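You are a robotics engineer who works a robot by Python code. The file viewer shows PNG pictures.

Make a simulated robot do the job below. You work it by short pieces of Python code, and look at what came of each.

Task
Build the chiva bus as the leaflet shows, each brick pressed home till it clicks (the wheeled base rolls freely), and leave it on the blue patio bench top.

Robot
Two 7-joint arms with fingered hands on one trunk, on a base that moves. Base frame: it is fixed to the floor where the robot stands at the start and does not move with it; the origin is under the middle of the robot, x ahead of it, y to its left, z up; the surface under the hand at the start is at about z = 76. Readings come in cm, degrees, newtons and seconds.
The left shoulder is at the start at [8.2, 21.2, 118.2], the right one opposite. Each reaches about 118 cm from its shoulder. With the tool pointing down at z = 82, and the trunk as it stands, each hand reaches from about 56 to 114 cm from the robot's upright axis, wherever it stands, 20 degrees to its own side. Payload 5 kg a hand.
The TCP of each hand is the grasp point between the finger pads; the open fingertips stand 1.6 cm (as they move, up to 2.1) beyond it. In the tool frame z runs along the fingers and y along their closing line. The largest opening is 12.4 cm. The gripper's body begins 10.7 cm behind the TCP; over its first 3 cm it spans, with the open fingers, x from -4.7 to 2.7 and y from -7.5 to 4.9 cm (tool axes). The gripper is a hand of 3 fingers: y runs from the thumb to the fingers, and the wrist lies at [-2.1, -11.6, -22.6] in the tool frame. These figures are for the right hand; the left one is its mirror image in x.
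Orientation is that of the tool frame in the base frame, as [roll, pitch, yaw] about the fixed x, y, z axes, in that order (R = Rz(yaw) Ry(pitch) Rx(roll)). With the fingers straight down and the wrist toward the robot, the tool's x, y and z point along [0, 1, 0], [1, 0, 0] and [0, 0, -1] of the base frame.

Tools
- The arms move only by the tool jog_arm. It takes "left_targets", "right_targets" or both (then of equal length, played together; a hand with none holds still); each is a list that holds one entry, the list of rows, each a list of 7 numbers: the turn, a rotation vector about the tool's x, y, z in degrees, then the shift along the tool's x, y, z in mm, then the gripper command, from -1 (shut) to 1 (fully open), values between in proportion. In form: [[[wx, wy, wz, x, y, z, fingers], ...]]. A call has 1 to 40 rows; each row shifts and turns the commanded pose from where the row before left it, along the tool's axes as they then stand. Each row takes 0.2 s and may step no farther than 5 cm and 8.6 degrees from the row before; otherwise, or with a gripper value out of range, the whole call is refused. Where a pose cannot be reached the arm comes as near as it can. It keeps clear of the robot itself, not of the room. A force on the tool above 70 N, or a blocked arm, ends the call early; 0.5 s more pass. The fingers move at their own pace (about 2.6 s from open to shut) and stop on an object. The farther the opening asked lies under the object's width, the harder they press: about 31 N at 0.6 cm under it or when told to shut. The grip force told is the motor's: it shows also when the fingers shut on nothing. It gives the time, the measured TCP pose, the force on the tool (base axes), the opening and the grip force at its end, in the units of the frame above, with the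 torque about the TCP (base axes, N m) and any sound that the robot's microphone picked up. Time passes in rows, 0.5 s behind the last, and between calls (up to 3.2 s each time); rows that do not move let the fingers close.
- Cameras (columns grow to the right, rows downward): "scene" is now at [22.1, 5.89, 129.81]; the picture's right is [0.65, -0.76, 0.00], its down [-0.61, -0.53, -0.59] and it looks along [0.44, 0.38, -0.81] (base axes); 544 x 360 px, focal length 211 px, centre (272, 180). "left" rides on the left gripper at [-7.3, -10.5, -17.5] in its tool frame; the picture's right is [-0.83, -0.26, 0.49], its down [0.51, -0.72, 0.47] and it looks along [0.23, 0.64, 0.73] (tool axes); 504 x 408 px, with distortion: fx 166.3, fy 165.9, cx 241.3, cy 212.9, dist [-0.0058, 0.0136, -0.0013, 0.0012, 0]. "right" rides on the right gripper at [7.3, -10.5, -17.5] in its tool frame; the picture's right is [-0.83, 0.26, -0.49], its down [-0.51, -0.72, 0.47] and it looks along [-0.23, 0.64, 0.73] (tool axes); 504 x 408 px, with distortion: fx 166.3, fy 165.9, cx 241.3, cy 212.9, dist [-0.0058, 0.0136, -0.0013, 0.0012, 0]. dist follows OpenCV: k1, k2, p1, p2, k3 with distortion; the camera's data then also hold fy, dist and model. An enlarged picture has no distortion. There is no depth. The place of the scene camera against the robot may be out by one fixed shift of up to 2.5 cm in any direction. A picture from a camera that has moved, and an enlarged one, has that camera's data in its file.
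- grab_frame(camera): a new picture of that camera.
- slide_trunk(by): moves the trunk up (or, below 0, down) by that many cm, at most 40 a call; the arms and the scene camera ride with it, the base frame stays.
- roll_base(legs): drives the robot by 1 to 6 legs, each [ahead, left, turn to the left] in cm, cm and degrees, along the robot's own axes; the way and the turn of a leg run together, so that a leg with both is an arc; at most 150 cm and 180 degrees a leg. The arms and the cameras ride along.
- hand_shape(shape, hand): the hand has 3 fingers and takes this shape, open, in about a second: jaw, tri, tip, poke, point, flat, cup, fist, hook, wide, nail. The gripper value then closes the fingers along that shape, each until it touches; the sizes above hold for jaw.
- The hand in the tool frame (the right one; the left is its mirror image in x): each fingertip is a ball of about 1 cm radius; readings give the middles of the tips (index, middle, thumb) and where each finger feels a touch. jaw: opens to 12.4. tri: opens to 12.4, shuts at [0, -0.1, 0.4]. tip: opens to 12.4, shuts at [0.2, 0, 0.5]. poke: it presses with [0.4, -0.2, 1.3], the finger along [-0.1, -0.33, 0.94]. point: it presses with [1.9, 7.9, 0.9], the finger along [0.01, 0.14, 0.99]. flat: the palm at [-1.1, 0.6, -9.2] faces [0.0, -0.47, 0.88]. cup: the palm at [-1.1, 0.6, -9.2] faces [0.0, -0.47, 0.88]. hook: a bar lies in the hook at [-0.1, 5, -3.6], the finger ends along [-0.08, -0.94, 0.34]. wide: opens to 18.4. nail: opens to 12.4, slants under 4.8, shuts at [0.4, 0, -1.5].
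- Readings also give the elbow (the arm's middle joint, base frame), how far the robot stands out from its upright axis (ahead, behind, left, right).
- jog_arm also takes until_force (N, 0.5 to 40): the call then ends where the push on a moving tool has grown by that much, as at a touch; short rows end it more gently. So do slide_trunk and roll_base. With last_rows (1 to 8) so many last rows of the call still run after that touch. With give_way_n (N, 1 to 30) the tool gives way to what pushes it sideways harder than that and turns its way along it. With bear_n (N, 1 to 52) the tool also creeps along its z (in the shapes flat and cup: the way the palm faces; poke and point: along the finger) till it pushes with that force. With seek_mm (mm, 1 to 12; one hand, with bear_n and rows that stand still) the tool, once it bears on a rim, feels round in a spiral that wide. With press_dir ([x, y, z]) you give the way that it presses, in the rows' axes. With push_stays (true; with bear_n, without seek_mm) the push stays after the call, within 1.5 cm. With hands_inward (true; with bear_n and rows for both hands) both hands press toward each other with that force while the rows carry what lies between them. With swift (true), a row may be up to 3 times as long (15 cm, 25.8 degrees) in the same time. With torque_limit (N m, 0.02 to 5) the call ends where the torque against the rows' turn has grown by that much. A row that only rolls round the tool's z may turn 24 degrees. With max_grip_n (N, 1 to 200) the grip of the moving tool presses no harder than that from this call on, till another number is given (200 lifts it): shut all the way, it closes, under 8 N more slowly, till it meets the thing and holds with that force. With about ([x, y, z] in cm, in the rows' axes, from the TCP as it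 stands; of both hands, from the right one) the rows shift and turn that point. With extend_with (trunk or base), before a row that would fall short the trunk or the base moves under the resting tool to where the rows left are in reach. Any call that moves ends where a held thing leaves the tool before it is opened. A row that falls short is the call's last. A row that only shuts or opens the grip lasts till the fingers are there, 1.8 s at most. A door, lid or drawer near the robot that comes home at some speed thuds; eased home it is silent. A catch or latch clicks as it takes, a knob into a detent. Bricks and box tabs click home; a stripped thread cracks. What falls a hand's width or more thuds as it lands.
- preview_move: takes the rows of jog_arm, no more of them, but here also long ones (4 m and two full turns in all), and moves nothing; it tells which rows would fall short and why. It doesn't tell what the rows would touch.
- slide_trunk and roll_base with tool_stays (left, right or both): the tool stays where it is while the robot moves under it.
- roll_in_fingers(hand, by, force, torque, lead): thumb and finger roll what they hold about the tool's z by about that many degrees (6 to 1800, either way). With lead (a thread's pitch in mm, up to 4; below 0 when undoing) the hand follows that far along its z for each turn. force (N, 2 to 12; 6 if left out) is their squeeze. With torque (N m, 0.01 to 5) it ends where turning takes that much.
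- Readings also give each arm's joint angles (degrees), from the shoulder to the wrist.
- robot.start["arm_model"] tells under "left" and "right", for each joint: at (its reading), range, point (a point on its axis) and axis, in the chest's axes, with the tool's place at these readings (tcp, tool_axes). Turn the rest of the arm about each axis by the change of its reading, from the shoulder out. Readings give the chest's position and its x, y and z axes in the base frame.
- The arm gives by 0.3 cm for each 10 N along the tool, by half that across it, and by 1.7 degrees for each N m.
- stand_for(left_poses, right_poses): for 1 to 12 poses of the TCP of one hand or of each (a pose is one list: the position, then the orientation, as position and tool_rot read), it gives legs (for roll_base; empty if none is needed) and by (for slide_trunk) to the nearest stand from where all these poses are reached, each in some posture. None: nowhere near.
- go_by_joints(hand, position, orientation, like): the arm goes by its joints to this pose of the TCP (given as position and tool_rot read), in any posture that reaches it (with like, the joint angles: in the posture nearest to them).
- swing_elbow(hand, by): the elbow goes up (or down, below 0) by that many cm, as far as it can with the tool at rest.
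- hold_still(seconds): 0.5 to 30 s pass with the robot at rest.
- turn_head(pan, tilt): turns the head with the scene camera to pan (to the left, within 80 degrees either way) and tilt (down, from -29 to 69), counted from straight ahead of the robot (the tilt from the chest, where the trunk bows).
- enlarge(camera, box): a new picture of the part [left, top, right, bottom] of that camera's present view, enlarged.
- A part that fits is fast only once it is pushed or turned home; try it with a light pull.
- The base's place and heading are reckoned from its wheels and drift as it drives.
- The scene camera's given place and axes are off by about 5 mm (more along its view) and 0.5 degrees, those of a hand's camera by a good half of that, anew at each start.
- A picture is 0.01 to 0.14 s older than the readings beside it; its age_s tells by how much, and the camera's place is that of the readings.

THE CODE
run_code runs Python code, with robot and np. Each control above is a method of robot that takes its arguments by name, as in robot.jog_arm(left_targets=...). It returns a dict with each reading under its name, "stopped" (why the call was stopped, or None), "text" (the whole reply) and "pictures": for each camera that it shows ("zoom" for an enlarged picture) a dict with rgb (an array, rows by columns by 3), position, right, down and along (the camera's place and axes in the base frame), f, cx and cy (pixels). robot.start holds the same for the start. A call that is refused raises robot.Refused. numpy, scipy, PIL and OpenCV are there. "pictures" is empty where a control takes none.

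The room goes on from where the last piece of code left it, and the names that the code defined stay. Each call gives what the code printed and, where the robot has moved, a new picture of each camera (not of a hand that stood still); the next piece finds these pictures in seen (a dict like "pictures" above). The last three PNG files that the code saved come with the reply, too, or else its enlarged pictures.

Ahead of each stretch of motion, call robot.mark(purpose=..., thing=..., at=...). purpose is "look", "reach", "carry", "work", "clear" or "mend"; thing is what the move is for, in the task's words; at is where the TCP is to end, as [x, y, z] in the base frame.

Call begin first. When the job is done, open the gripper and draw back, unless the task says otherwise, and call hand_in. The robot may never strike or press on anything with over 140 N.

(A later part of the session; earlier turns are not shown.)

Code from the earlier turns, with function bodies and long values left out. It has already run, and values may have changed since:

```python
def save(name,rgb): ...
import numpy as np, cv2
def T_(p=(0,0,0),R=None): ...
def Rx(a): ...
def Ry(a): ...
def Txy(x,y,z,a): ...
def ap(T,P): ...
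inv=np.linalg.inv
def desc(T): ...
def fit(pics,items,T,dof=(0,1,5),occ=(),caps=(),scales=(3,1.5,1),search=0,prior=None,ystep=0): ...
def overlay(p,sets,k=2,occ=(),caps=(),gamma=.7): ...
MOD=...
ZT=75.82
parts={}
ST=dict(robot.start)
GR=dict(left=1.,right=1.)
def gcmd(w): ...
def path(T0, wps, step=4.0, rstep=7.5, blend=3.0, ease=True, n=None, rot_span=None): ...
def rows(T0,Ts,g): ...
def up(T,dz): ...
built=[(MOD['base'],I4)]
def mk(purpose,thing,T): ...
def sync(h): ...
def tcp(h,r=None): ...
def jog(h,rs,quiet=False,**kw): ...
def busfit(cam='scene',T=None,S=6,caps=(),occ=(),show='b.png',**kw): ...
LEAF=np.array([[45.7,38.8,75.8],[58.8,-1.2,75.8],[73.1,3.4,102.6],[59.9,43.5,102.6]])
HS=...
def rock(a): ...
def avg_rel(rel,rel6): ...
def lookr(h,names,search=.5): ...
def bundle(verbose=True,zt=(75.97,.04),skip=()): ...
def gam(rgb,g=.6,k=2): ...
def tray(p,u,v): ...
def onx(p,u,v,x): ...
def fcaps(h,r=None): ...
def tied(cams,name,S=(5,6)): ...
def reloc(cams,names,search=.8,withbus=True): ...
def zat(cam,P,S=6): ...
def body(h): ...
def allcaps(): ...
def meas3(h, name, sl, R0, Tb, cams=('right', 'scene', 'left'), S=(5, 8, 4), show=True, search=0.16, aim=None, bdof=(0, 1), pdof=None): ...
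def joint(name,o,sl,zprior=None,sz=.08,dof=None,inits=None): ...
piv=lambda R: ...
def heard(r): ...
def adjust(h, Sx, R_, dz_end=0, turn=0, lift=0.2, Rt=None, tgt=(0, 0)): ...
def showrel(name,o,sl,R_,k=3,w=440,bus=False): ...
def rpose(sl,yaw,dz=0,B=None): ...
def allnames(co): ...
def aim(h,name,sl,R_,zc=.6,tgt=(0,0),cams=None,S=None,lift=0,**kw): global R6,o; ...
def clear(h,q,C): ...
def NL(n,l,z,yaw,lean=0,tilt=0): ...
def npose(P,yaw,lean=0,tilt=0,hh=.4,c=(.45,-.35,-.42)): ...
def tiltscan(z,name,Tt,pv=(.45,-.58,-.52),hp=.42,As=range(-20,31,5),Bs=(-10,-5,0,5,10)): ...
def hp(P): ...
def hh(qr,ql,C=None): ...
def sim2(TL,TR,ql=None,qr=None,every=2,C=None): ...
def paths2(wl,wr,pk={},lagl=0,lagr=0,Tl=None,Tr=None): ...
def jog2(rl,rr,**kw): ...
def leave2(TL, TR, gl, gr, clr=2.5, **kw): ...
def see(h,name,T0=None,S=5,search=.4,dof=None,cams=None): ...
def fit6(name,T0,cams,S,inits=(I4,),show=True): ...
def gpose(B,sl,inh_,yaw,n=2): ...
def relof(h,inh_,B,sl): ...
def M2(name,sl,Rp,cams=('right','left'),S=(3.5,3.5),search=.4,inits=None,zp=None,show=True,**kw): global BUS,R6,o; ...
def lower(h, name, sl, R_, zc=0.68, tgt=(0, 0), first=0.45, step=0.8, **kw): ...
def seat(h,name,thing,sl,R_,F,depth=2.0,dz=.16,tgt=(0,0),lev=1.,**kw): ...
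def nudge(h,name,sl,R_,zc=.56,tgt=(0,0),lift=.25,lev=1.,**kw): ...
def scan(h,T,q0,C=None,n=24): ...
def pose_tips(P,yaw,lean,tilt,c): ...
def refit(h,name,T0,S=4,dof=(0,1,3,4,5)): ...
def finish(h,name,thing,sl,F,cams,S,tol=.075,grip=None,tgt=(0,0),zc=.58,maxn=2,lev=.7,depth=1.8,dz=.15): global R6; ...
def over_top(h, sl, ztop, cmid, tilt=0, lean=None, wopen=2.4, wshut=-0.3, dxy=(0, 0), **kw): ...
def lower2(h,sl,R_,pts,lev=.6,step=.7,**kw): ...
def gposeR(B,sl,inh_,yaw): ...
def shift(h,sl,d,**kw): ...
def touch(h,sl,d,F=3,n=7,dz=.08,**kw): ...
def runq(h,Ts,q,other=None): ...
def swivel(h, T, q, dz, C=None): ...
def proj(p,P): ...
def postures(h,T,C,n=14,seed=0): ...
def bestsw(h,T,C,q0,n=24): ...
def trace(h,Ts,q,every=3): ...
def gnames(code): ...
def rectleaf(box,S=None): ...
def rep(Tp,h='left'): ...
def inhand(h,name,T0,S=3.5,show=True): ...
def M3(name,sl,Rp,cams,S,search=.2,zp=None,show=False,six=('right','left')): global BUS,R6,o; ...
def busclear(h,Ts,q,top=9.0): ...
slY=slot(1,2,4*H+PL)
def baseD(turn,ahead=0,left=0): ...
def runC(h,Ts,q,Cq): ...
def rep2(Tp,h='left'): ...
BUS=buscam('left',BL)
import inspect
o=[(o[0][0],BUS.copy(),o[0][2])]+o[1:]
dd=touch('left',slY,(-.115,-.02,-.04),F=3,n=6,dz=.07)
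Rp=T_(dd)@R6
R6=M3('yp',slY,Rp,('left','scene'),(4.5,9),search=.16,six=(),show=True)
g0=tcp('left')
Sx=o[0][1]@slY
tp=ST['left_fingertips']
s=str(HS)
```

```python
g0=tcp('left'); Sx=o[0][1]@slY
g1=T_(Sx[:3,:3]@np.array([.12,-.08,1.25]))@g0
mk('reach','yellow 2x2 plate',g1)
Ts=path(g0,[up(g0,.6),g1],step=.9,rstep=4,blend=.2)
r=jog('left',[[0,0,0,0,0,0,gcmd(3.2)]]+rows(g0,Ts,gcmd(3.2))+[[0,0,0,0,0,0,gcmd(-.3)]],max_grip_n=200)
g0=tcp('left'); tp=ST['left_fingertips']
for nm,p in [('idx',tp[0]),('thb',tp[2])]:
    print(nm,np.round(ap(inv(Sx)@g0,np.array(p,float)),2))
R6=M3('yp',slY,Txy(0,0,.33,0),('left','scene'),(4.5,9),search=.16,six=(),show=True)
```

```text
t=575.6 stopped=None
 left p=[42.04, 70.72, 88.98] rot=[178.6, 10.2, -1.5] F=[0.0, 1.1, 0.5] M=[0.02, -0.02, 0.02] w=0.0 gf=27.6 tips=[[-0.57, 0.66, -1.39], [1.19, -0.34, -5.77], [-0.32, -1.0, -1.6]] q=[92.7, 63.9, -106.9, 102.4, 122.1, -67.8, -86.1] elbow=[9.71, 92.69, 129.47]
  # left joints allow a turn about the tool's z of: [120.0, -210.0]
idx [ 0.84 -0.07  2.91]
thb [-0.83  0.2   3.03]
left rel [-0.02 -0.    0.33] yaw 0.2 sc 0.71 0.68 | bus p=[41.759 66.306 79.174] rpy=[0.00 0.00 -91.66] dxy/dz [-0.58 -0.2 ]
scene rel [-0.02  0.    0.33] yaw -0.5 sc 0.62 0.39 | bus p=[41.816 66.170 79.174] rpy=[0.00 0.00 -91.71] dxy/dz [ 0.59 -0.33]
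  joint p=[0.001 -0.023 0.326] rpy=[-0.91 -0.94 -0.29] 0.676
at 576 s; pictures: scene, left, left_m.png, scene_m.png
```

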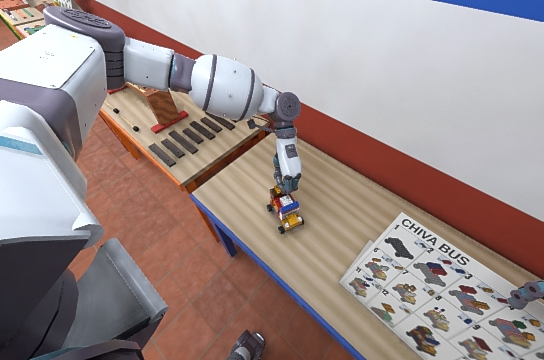

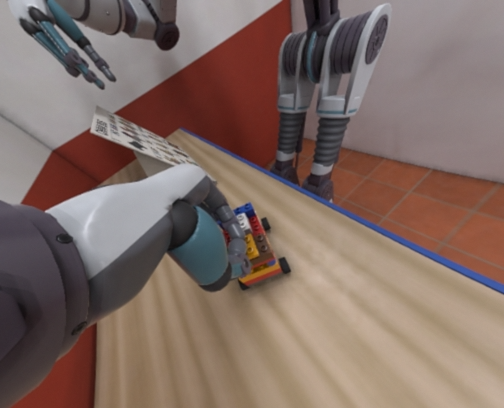

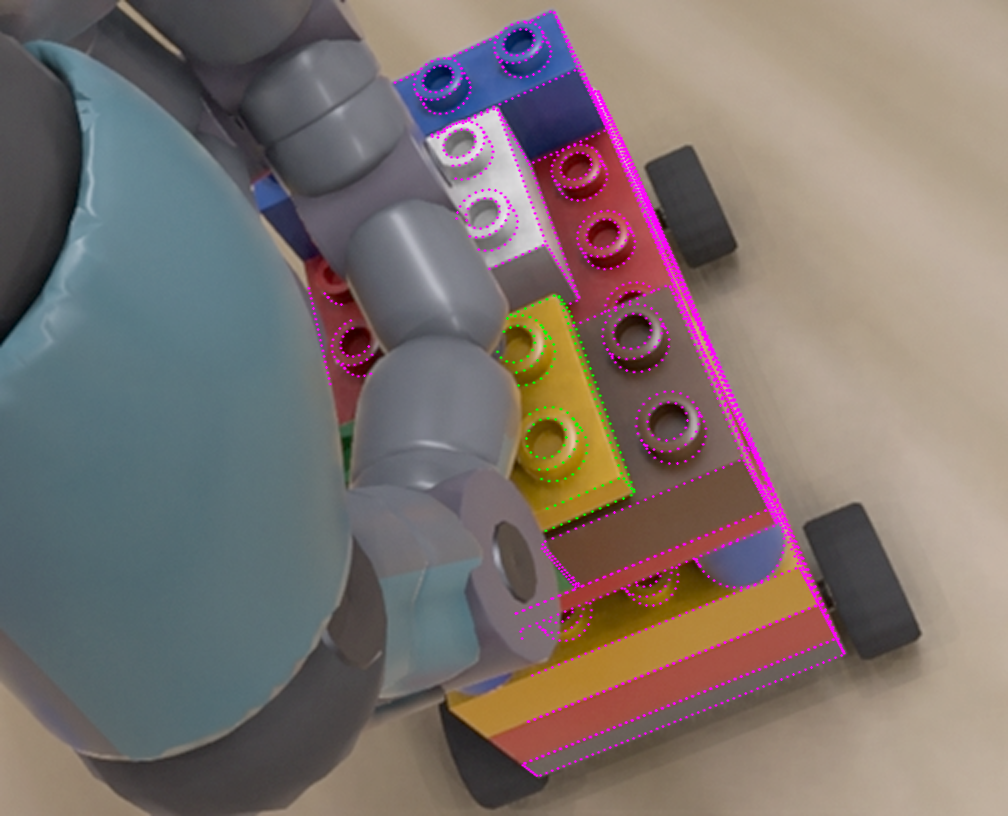

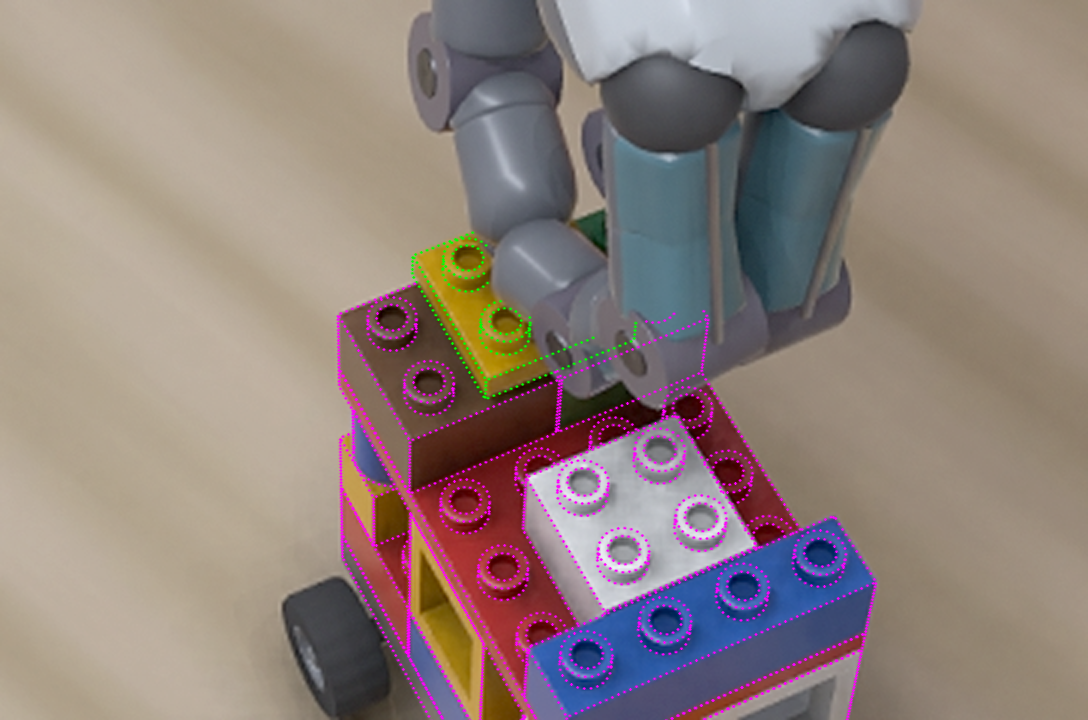

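```python
g0=tcp('left'); tp=np.array(ST['left_fingertips']); cm=(tp[0]+tp[2])/2
Rr=np.eye(4); Rr[:3,:3]=Rx(-2.5)[:3,:3]
g1=up(g0@T_(cm)@Rr@T_(-cm),-.4)
for nm,p in [('idx',tp[0]),('thb',tp[2])]: print(nm,np.round(ap(inv(Sx)@g1,p),2))
mk('work','yellow 2x2 plate',up(g1,-.6))
r=jog('left',rows(g0,[g1]+[up(g1,-.15*k) for k in range(1,15)],GR['left']),until_force=27)
print(heard(r))
```

```text
idx [ 0.84 -0.07  2.55]
thb [-0.83  0.19  2.6 ]
t=578.9 stopped=None
 left p=[42.15, 70.8, 86.44] rot=[176.0, 10.5, -1.5] F=[-1.8, 0.6, -0.6] M=[-0.03, -0.01, -0.01] w=0.0 gf=31.1 tips=[[-0.66, 0.5, -1.62], [1.17, -0.31, -7.12], [-0.26, -0.82, -1.82]] q=[89.4, 63.1, -106.0, 99.4, 124.3, -67.1, -89.8] elbow=[10.26, 92.64, 127.71]
  # left_touch: [[-0.2, 2.38, -1.52], -, -]
  # left joints allow a turn about the tool's z of: [120.0, -220.0]
  # heard: click
['heard: click']
at 579 s; pictures: scene, left
```

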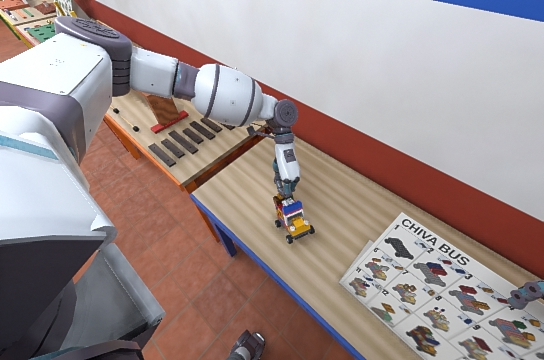

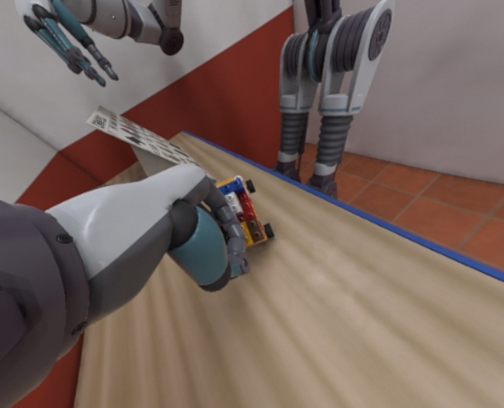

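```python
z1=robot.enlarge(camera='scene',box=[255,175,335,255])['pictures']['zoom']
z2=robot.enlarge(camera='left',box=[180,160,300,290])['pictures']['zoom']
from PIL import Image
Image.fromarray(z1['rgb']).save('a1.png'); Image.fromarray(z2['rgb']).save('a2.png')
print(z1['rgb'].shape,z2['rgb'].shape)
```

```text
(360, 544, 3) (408, 504, 3)
at 579 s; pictures: a1.png, a2.png
```

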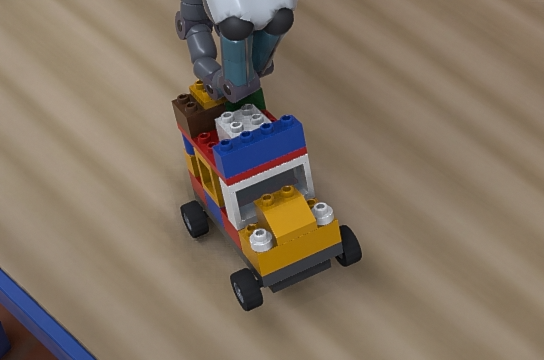

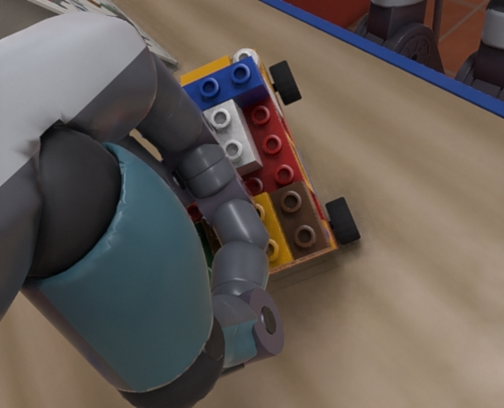

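```python
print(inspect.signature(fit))
cp=allcaps()
zs=zat('scene',BUS[:3,3]+[0,-2,5],6); zl=zat('left',BUS[:3,3]+[0,0,6],3.2)
full=built+[(MOD[parts['yp'][0]],slY)]
ax=np.array([-4.8,0,ZT+1.6-BUS[2,3]])
best=[]
for th in (-14,-18,-22,-26,-30):
  for du in (2,3,4,5):
    Rr=np.eye(4); Rr[:3,:3]=Ry(th)[:3,:3]
    T0=BUS@T_(np.array([du,0,0.]))@T_(ax)@Rr@T_(-ax)
    try:
        T2,s2=fit([zs],full,T0,caps=cp,dof=(0,1,2,3,4,5),scales=(4,2))
        best.append((s2,th,du,T2))
    except Exception as e: print(e); break
best.sort(key=lambda x:-x[0])
for b in best[:4]: print(round(b[0],2),b[1],b[2],desc(inv(BUS)@b[3]))
TB=best[0][3]
save('a1.png',overlay(zs,[(full,TB)],caps=cp))
cpp=[k for k in cp if np.linalg.norm(np.array(k[0])-zl['position'])>3]
save('a2.png',overlay(zl,[(full,TB)],caps=cpp))
g0=tcp('left'); tp=ST['left_fingertips']
for nm,p in [('idx',tp[0]),('thb',tp[2]),('touch',ST['left_touch'][0])]:
    print(nm,np.round(ap(inv(TB@slY)@g0,np.array(p,float)),2))
```

```text
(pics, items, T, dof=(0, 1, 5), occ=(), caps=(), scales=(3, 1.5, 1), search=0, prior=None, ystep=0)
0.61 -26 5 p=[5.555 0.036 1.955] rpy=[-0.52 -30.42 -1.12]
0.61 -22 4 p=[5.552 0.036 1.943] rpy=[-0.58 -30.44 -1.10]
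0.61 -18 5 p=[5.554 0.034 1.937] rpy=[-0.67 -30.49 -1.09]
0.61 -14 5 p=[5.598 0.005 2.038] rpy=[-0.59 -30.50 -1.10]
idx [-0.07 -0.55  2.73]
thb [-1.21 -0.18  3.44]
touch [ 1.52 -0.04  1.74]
at 579 s; pictures: a1.png, a2.png
```

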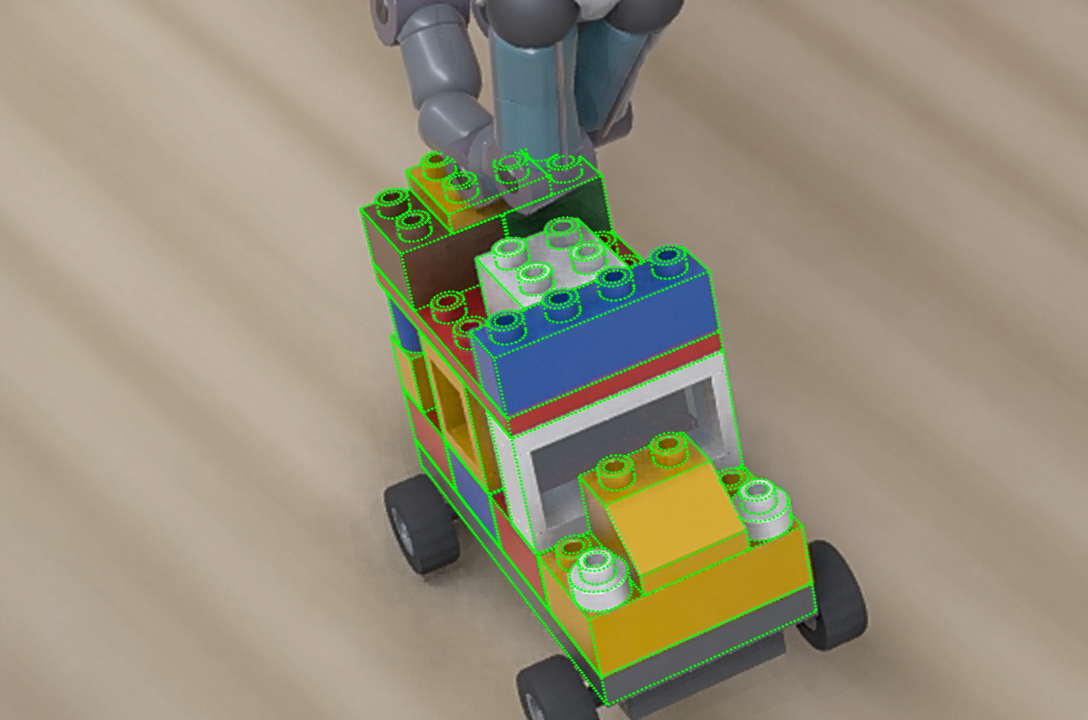

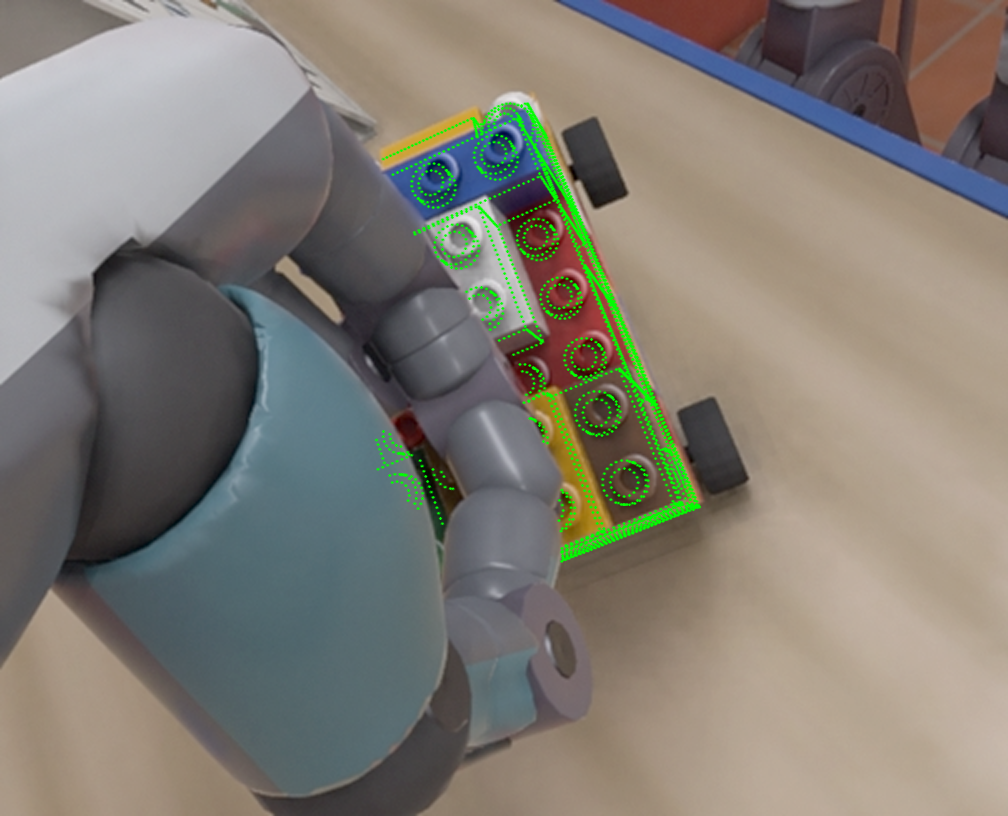

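```python
g0=tcp('left'); ud=BUS[:3,0]
zz=np.cumsum([.1]*6+[.08]*6+[.07]*6+[.15,.3,.5,.6]); uu=np.cumsum([.1]*18+[.05,0,0,0])
Ts=[T_(ud*a+np.array([0,0,b]))@g0 for a,b in zip(uu,zz)]
mk('mend','chiva bus',Ts[-1])
r=jog('left',rows(g0,Ts,GR['left'])); print(heard(r))
z1=robot.enlarge(camera='scene',box=[245,165,335,255])['pictures']['zoom']
Image.fromarray(z1['rgb']).save('a1.png')
```

```text
t=583.6 stopped=None
 left p=[42.14, 68.84, 89.37] rot=[176.0, 10.4, -1.5] F=[0.1, 0.8, -0.2] M=[0.03, 0.01, 0.02] w=0.0 gf=30.7 tips=[[-0.73, 0.5, -1.54], [1.18, -0.28, -6.98], [-0.26, -0.82, -1.82]] q=[92.0, 63.8, -106.1, 103.5, 124.0, -66.9, -85.8] elbow=[9.93, 93.03, 128.98]
  # left joints allow a turn about the tool's z of: [120.0, -210.0]
[]
at 584 s; pictures: scene, left, a1.png
```

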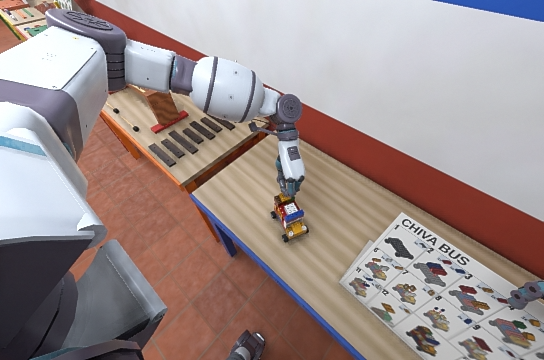

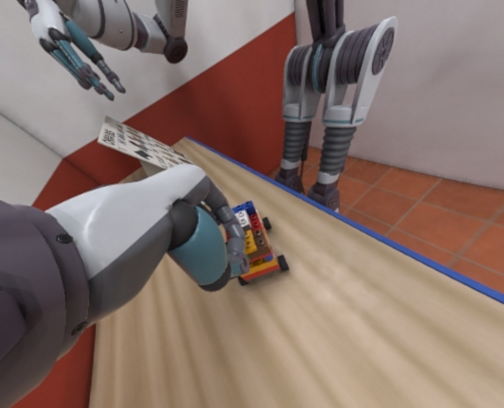

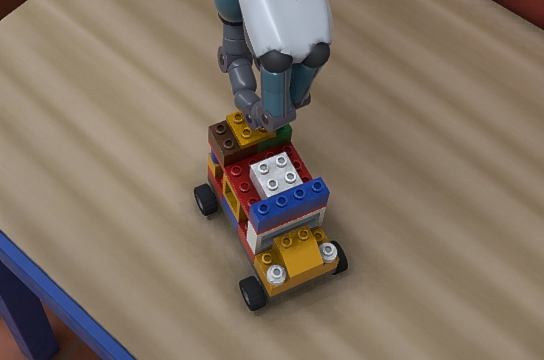

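```python
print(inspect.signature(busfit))
cp=allcaps(); zl=zat('left',BUS[:3,3]+[0,-2.5,5],3.6); cpp=[k for k in cp if np.linalg.norm(np.array(k[0])-zl['position'])>3]
res=[]
for du in np.arange(1.5,4.6,.5):
    T2,s2=fit([zl],full,BUS@Txy(du,0,0,0),caps=cpp,search=.32,dof=(0,1,5)); res.append((s2,T2))
res.sort(key=lambda x:-x[0]); print([(round(s,2),np.round(T[:2,3],2)) for s,T in res])
BUS=res[0][1]
R6=M3('yp',slY,Txy(0,0,.1,0),('left','scene'),(4.5,9),search=.16,six=(),show=True)
```

```text
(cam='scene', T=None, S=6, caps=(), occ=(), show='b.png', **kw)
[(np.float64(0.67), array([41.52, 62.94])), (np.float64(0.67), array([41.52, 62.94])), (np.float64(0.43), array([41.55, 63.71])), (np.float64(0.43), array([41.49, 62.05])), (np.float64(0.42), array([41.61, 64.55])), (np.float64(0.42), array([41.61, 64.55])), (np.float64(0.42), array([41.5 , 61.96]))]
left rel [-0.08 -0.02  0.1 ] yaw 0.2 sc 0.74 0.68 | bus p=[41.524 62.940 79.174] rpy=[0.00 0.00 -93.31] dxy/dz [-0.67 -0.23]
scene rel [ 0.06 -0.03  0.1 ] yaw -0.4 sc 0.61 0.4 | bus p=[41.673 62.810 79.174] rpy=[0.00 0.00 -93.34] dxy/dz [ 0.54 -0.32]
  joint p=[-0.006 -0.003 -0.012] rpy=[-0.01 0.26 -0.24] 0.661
at 592 s; pictures: left_m.png, scene_m.png
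```

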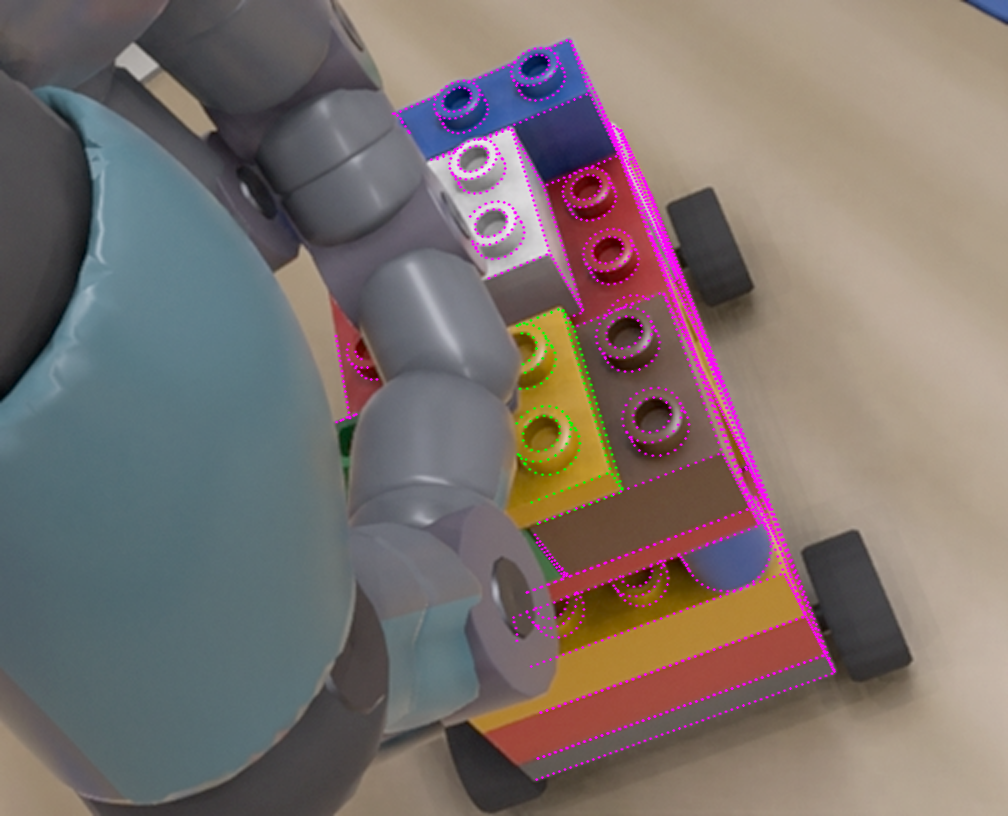

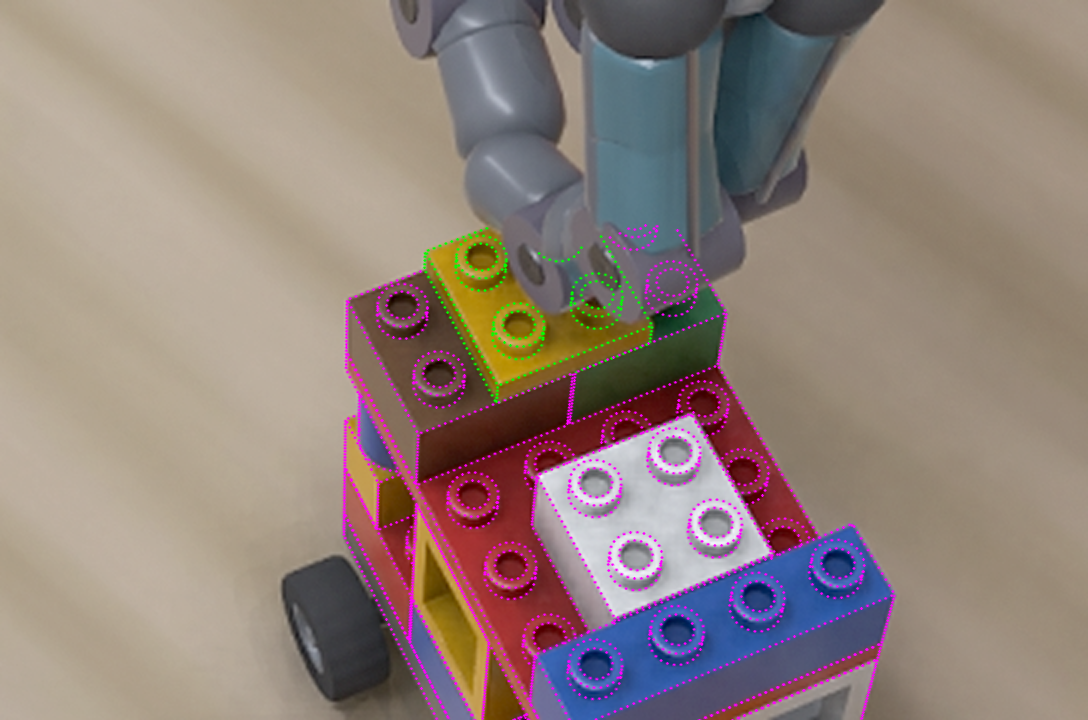

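```python
built.append((MOD[parts['yp'][0]],slY))
g0=tcp('left'); wps=[up(g0,4),T_(np.array([-3.,5.,15.]))@g0]
Ts=path(g0,wps,step=2.2,rstep=4,blend=1.5)
gg=np.array([GR['left'] if T[2,3]<g0[2,3]+1.5 else 1. for T in Ts])
rs=rows(g0,Ts,gg)
pv=robot.preview_move(left_targets=[[list(map(float,x)) for x in rs]]); print(len(rs),pv['text'][:400])
if 'short' not in pv['text'] or 'no row' in pv['text'].lower() or 'none' in pv['text'].lower():
    mk('clear','chiva bus',Ts[-1]); r=jog('left',rs); print(heard(r))
```

```text
9 every row is in reach
left fingertips at the last pose, as now bent (base frame): [[38.7, 73.6, 106.0], [41.5, 74.7, 111.0], [39.2, 74.9, 106.1]]
t=595.9 stopped=None
 left p=[39.02, 74.0, 104.4] rot=[175.9, 10.3, -1.5] F=[1.0, -0.2, 0.1] M=[-0.01, -0.01, 0.0] w=11.1 gf=0.0 tips=[[-0.02, 7.05, 0.18], [1.24, -0.45, -5.71], [0.05, -7.34, 0.17]] q=[102.4, 73.6, -100.8, 108.7, 128.5, -81.4, -81.6] elbow=[2.58, 93.83, 134.34]
  # left joints allow a turn about the tool's z of: [110.0, -220.0]
[]
at 596 s; pictures: scene, left
```

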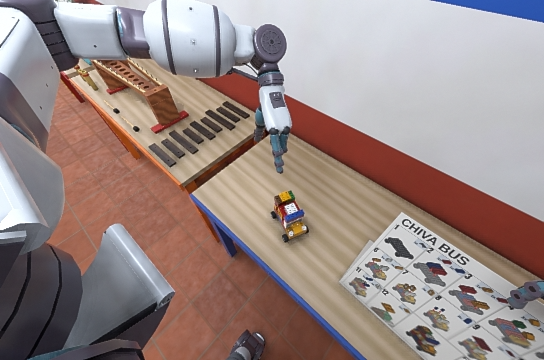

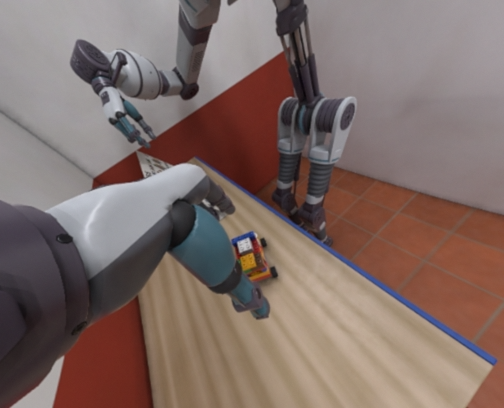

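```python
z1=robot.enlarge(camera='scene',box=[246,186,336,246])['pictures']['zoom']
z2=robot.enlarge(camera='left',box=[210,218,294,286])['pictures']['zoom']
z3=robot.enlarge(camera='scene',box=[335,215,544,360])['pictures']['zoom']
def big(a,k=2): return Image.fromarray(a).resize((a.shape[1]*k,a.shape[0]*k),Image.LANCZOS)
big(z1['rgb']).save('a1.png'); big(z2['rgb']).save('a2.png'); big(z3['rgb']).save('a3.png')
print(len(built)); print(type(LEAF), getattr(LEAF,'shape',None))
import glob; print(sorted(glob.glob('*.png')))
```

```text
21
<class 'numpy.ndarray'> (4, 3)
['a.png', 'a1.png', 'a2.png', 'a3.png', 'b.png', 'c.png', 'leaf.png', 'left_m.png', 'm1.png', 'm2.png', 'ml.png', 'mr.png', 'r1.png', 'r2.png', 'r3.png', 'r4.png', 'r5.png', 'r6.png', 'right_m.png', 's.png', 's0.png', 'scene_m.png', 't1.png', 't2.png', 't3.png']
at 599 s; pictures: a1.png, a2.png, a3.png
```

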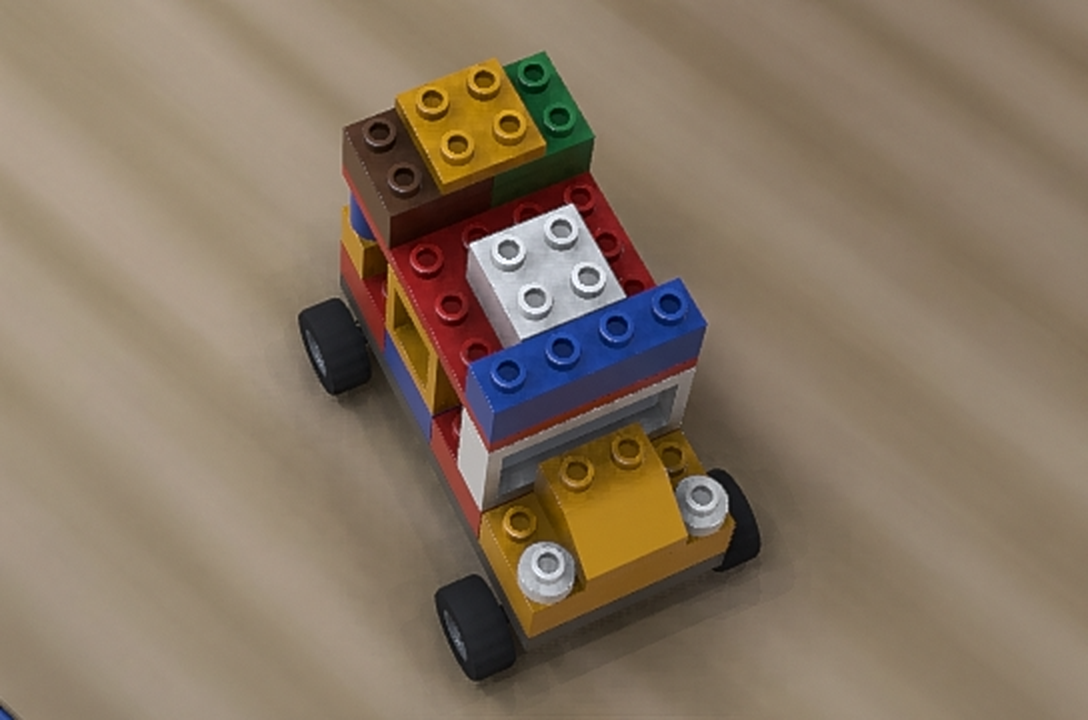

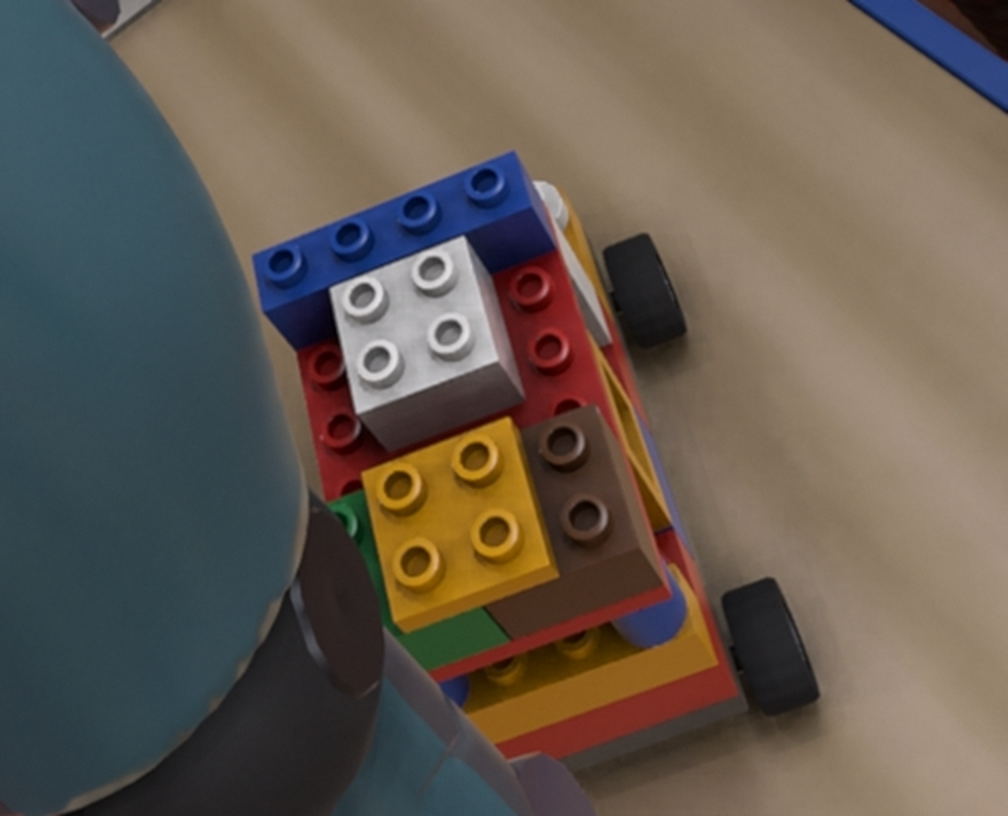

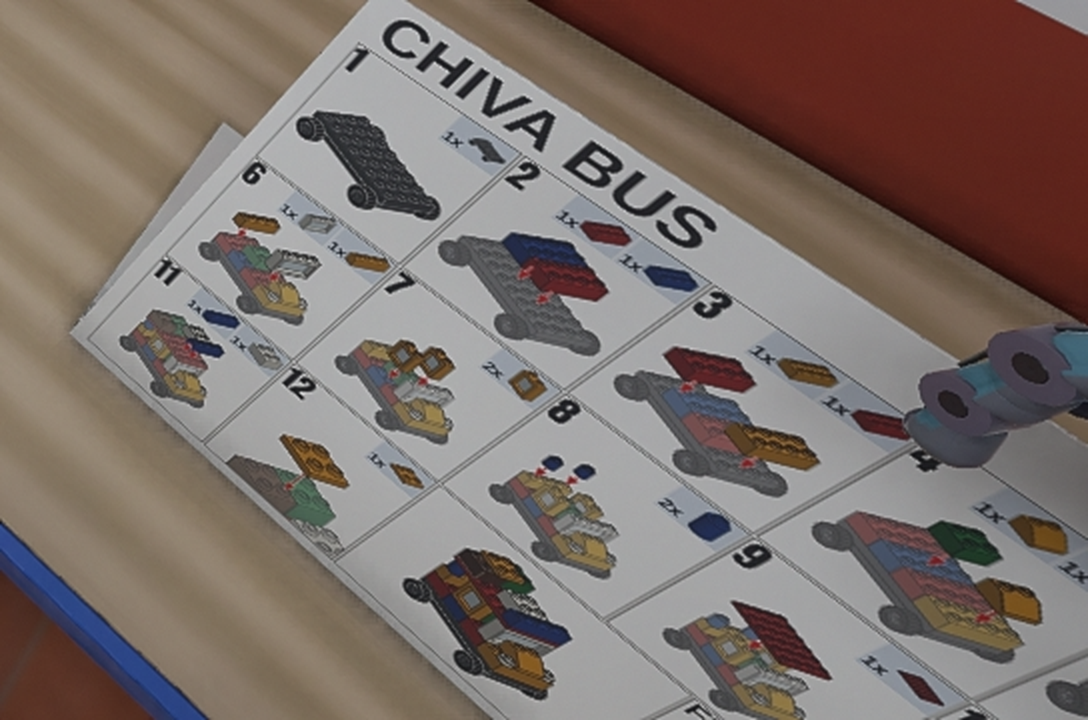

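```python
z3=robot.enlarge(camera='scene',box=[370,290,476,360])['pictures']['zoom']
big(z3['rgb']).save('a3.png')
zs=zat('scene',BUS[:3,3]+[0,0,4],7)
T2,s2=fit([zs],built,BUS,search=.32,dof=(0,1,5)); T3,s3=fit([zs],built,T2,dof=(0,1,2,3,4,5),scales=(2,1.3,1))
print(desc(T2),round(s2,2),'|',desc(T3),round(s3,2))
save('a1.png',overlay(zs,[(built,T3)]))
```

```text
p=[41.683 62.802 79.174] rpy=[0.00 0.00 -93.37] 0.7 | p=[41.663 62.775 79.243] rpy=[0.00 0.00 -93.37] 0.7
at 602 s; pictures: a3.png, a1.png
```

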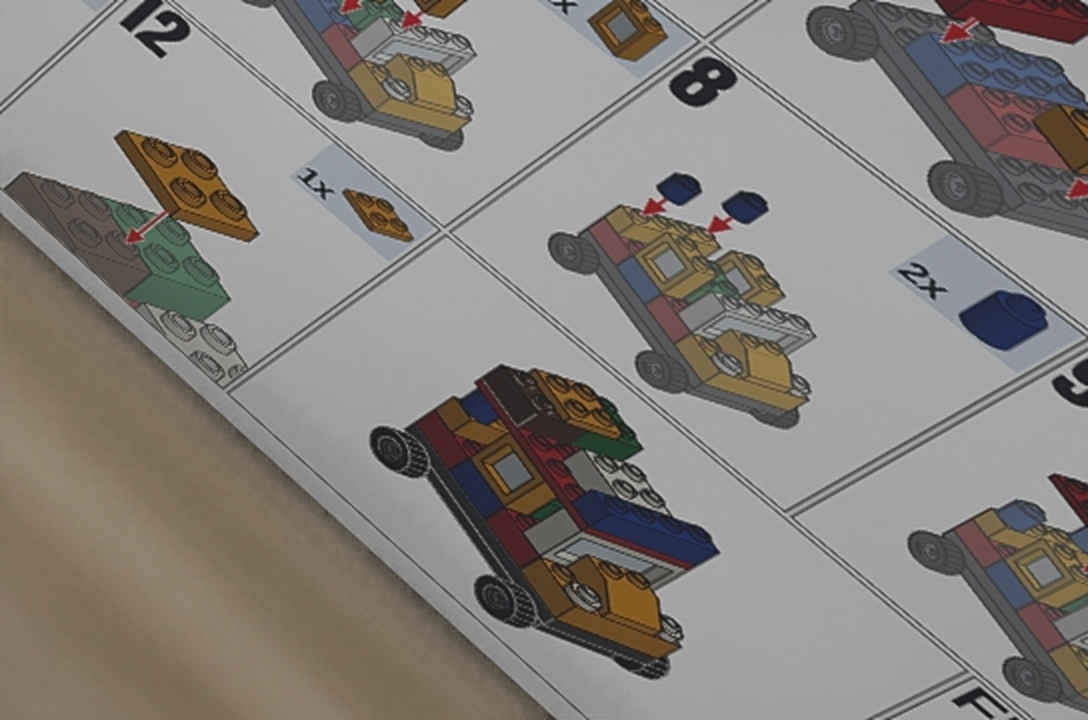

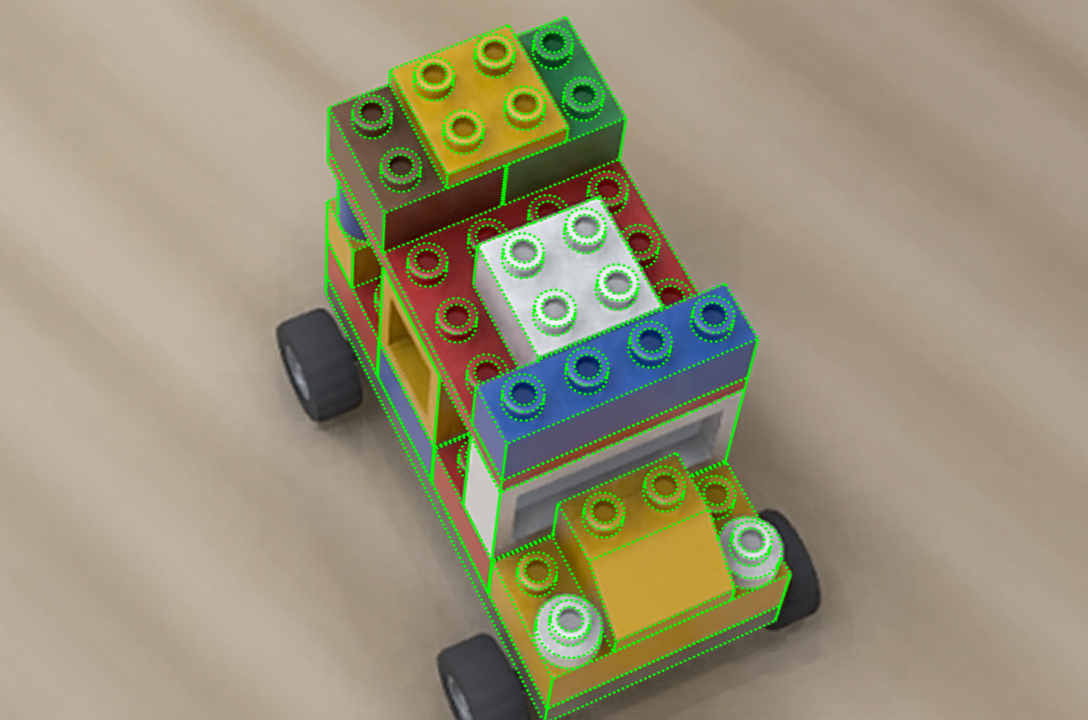

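View /tmp/leaf.png

```text
The path /tmp/leaf.png does not exist. Please provide a valid path.
```

Request:
hand_in()

```text
Handed in.
```

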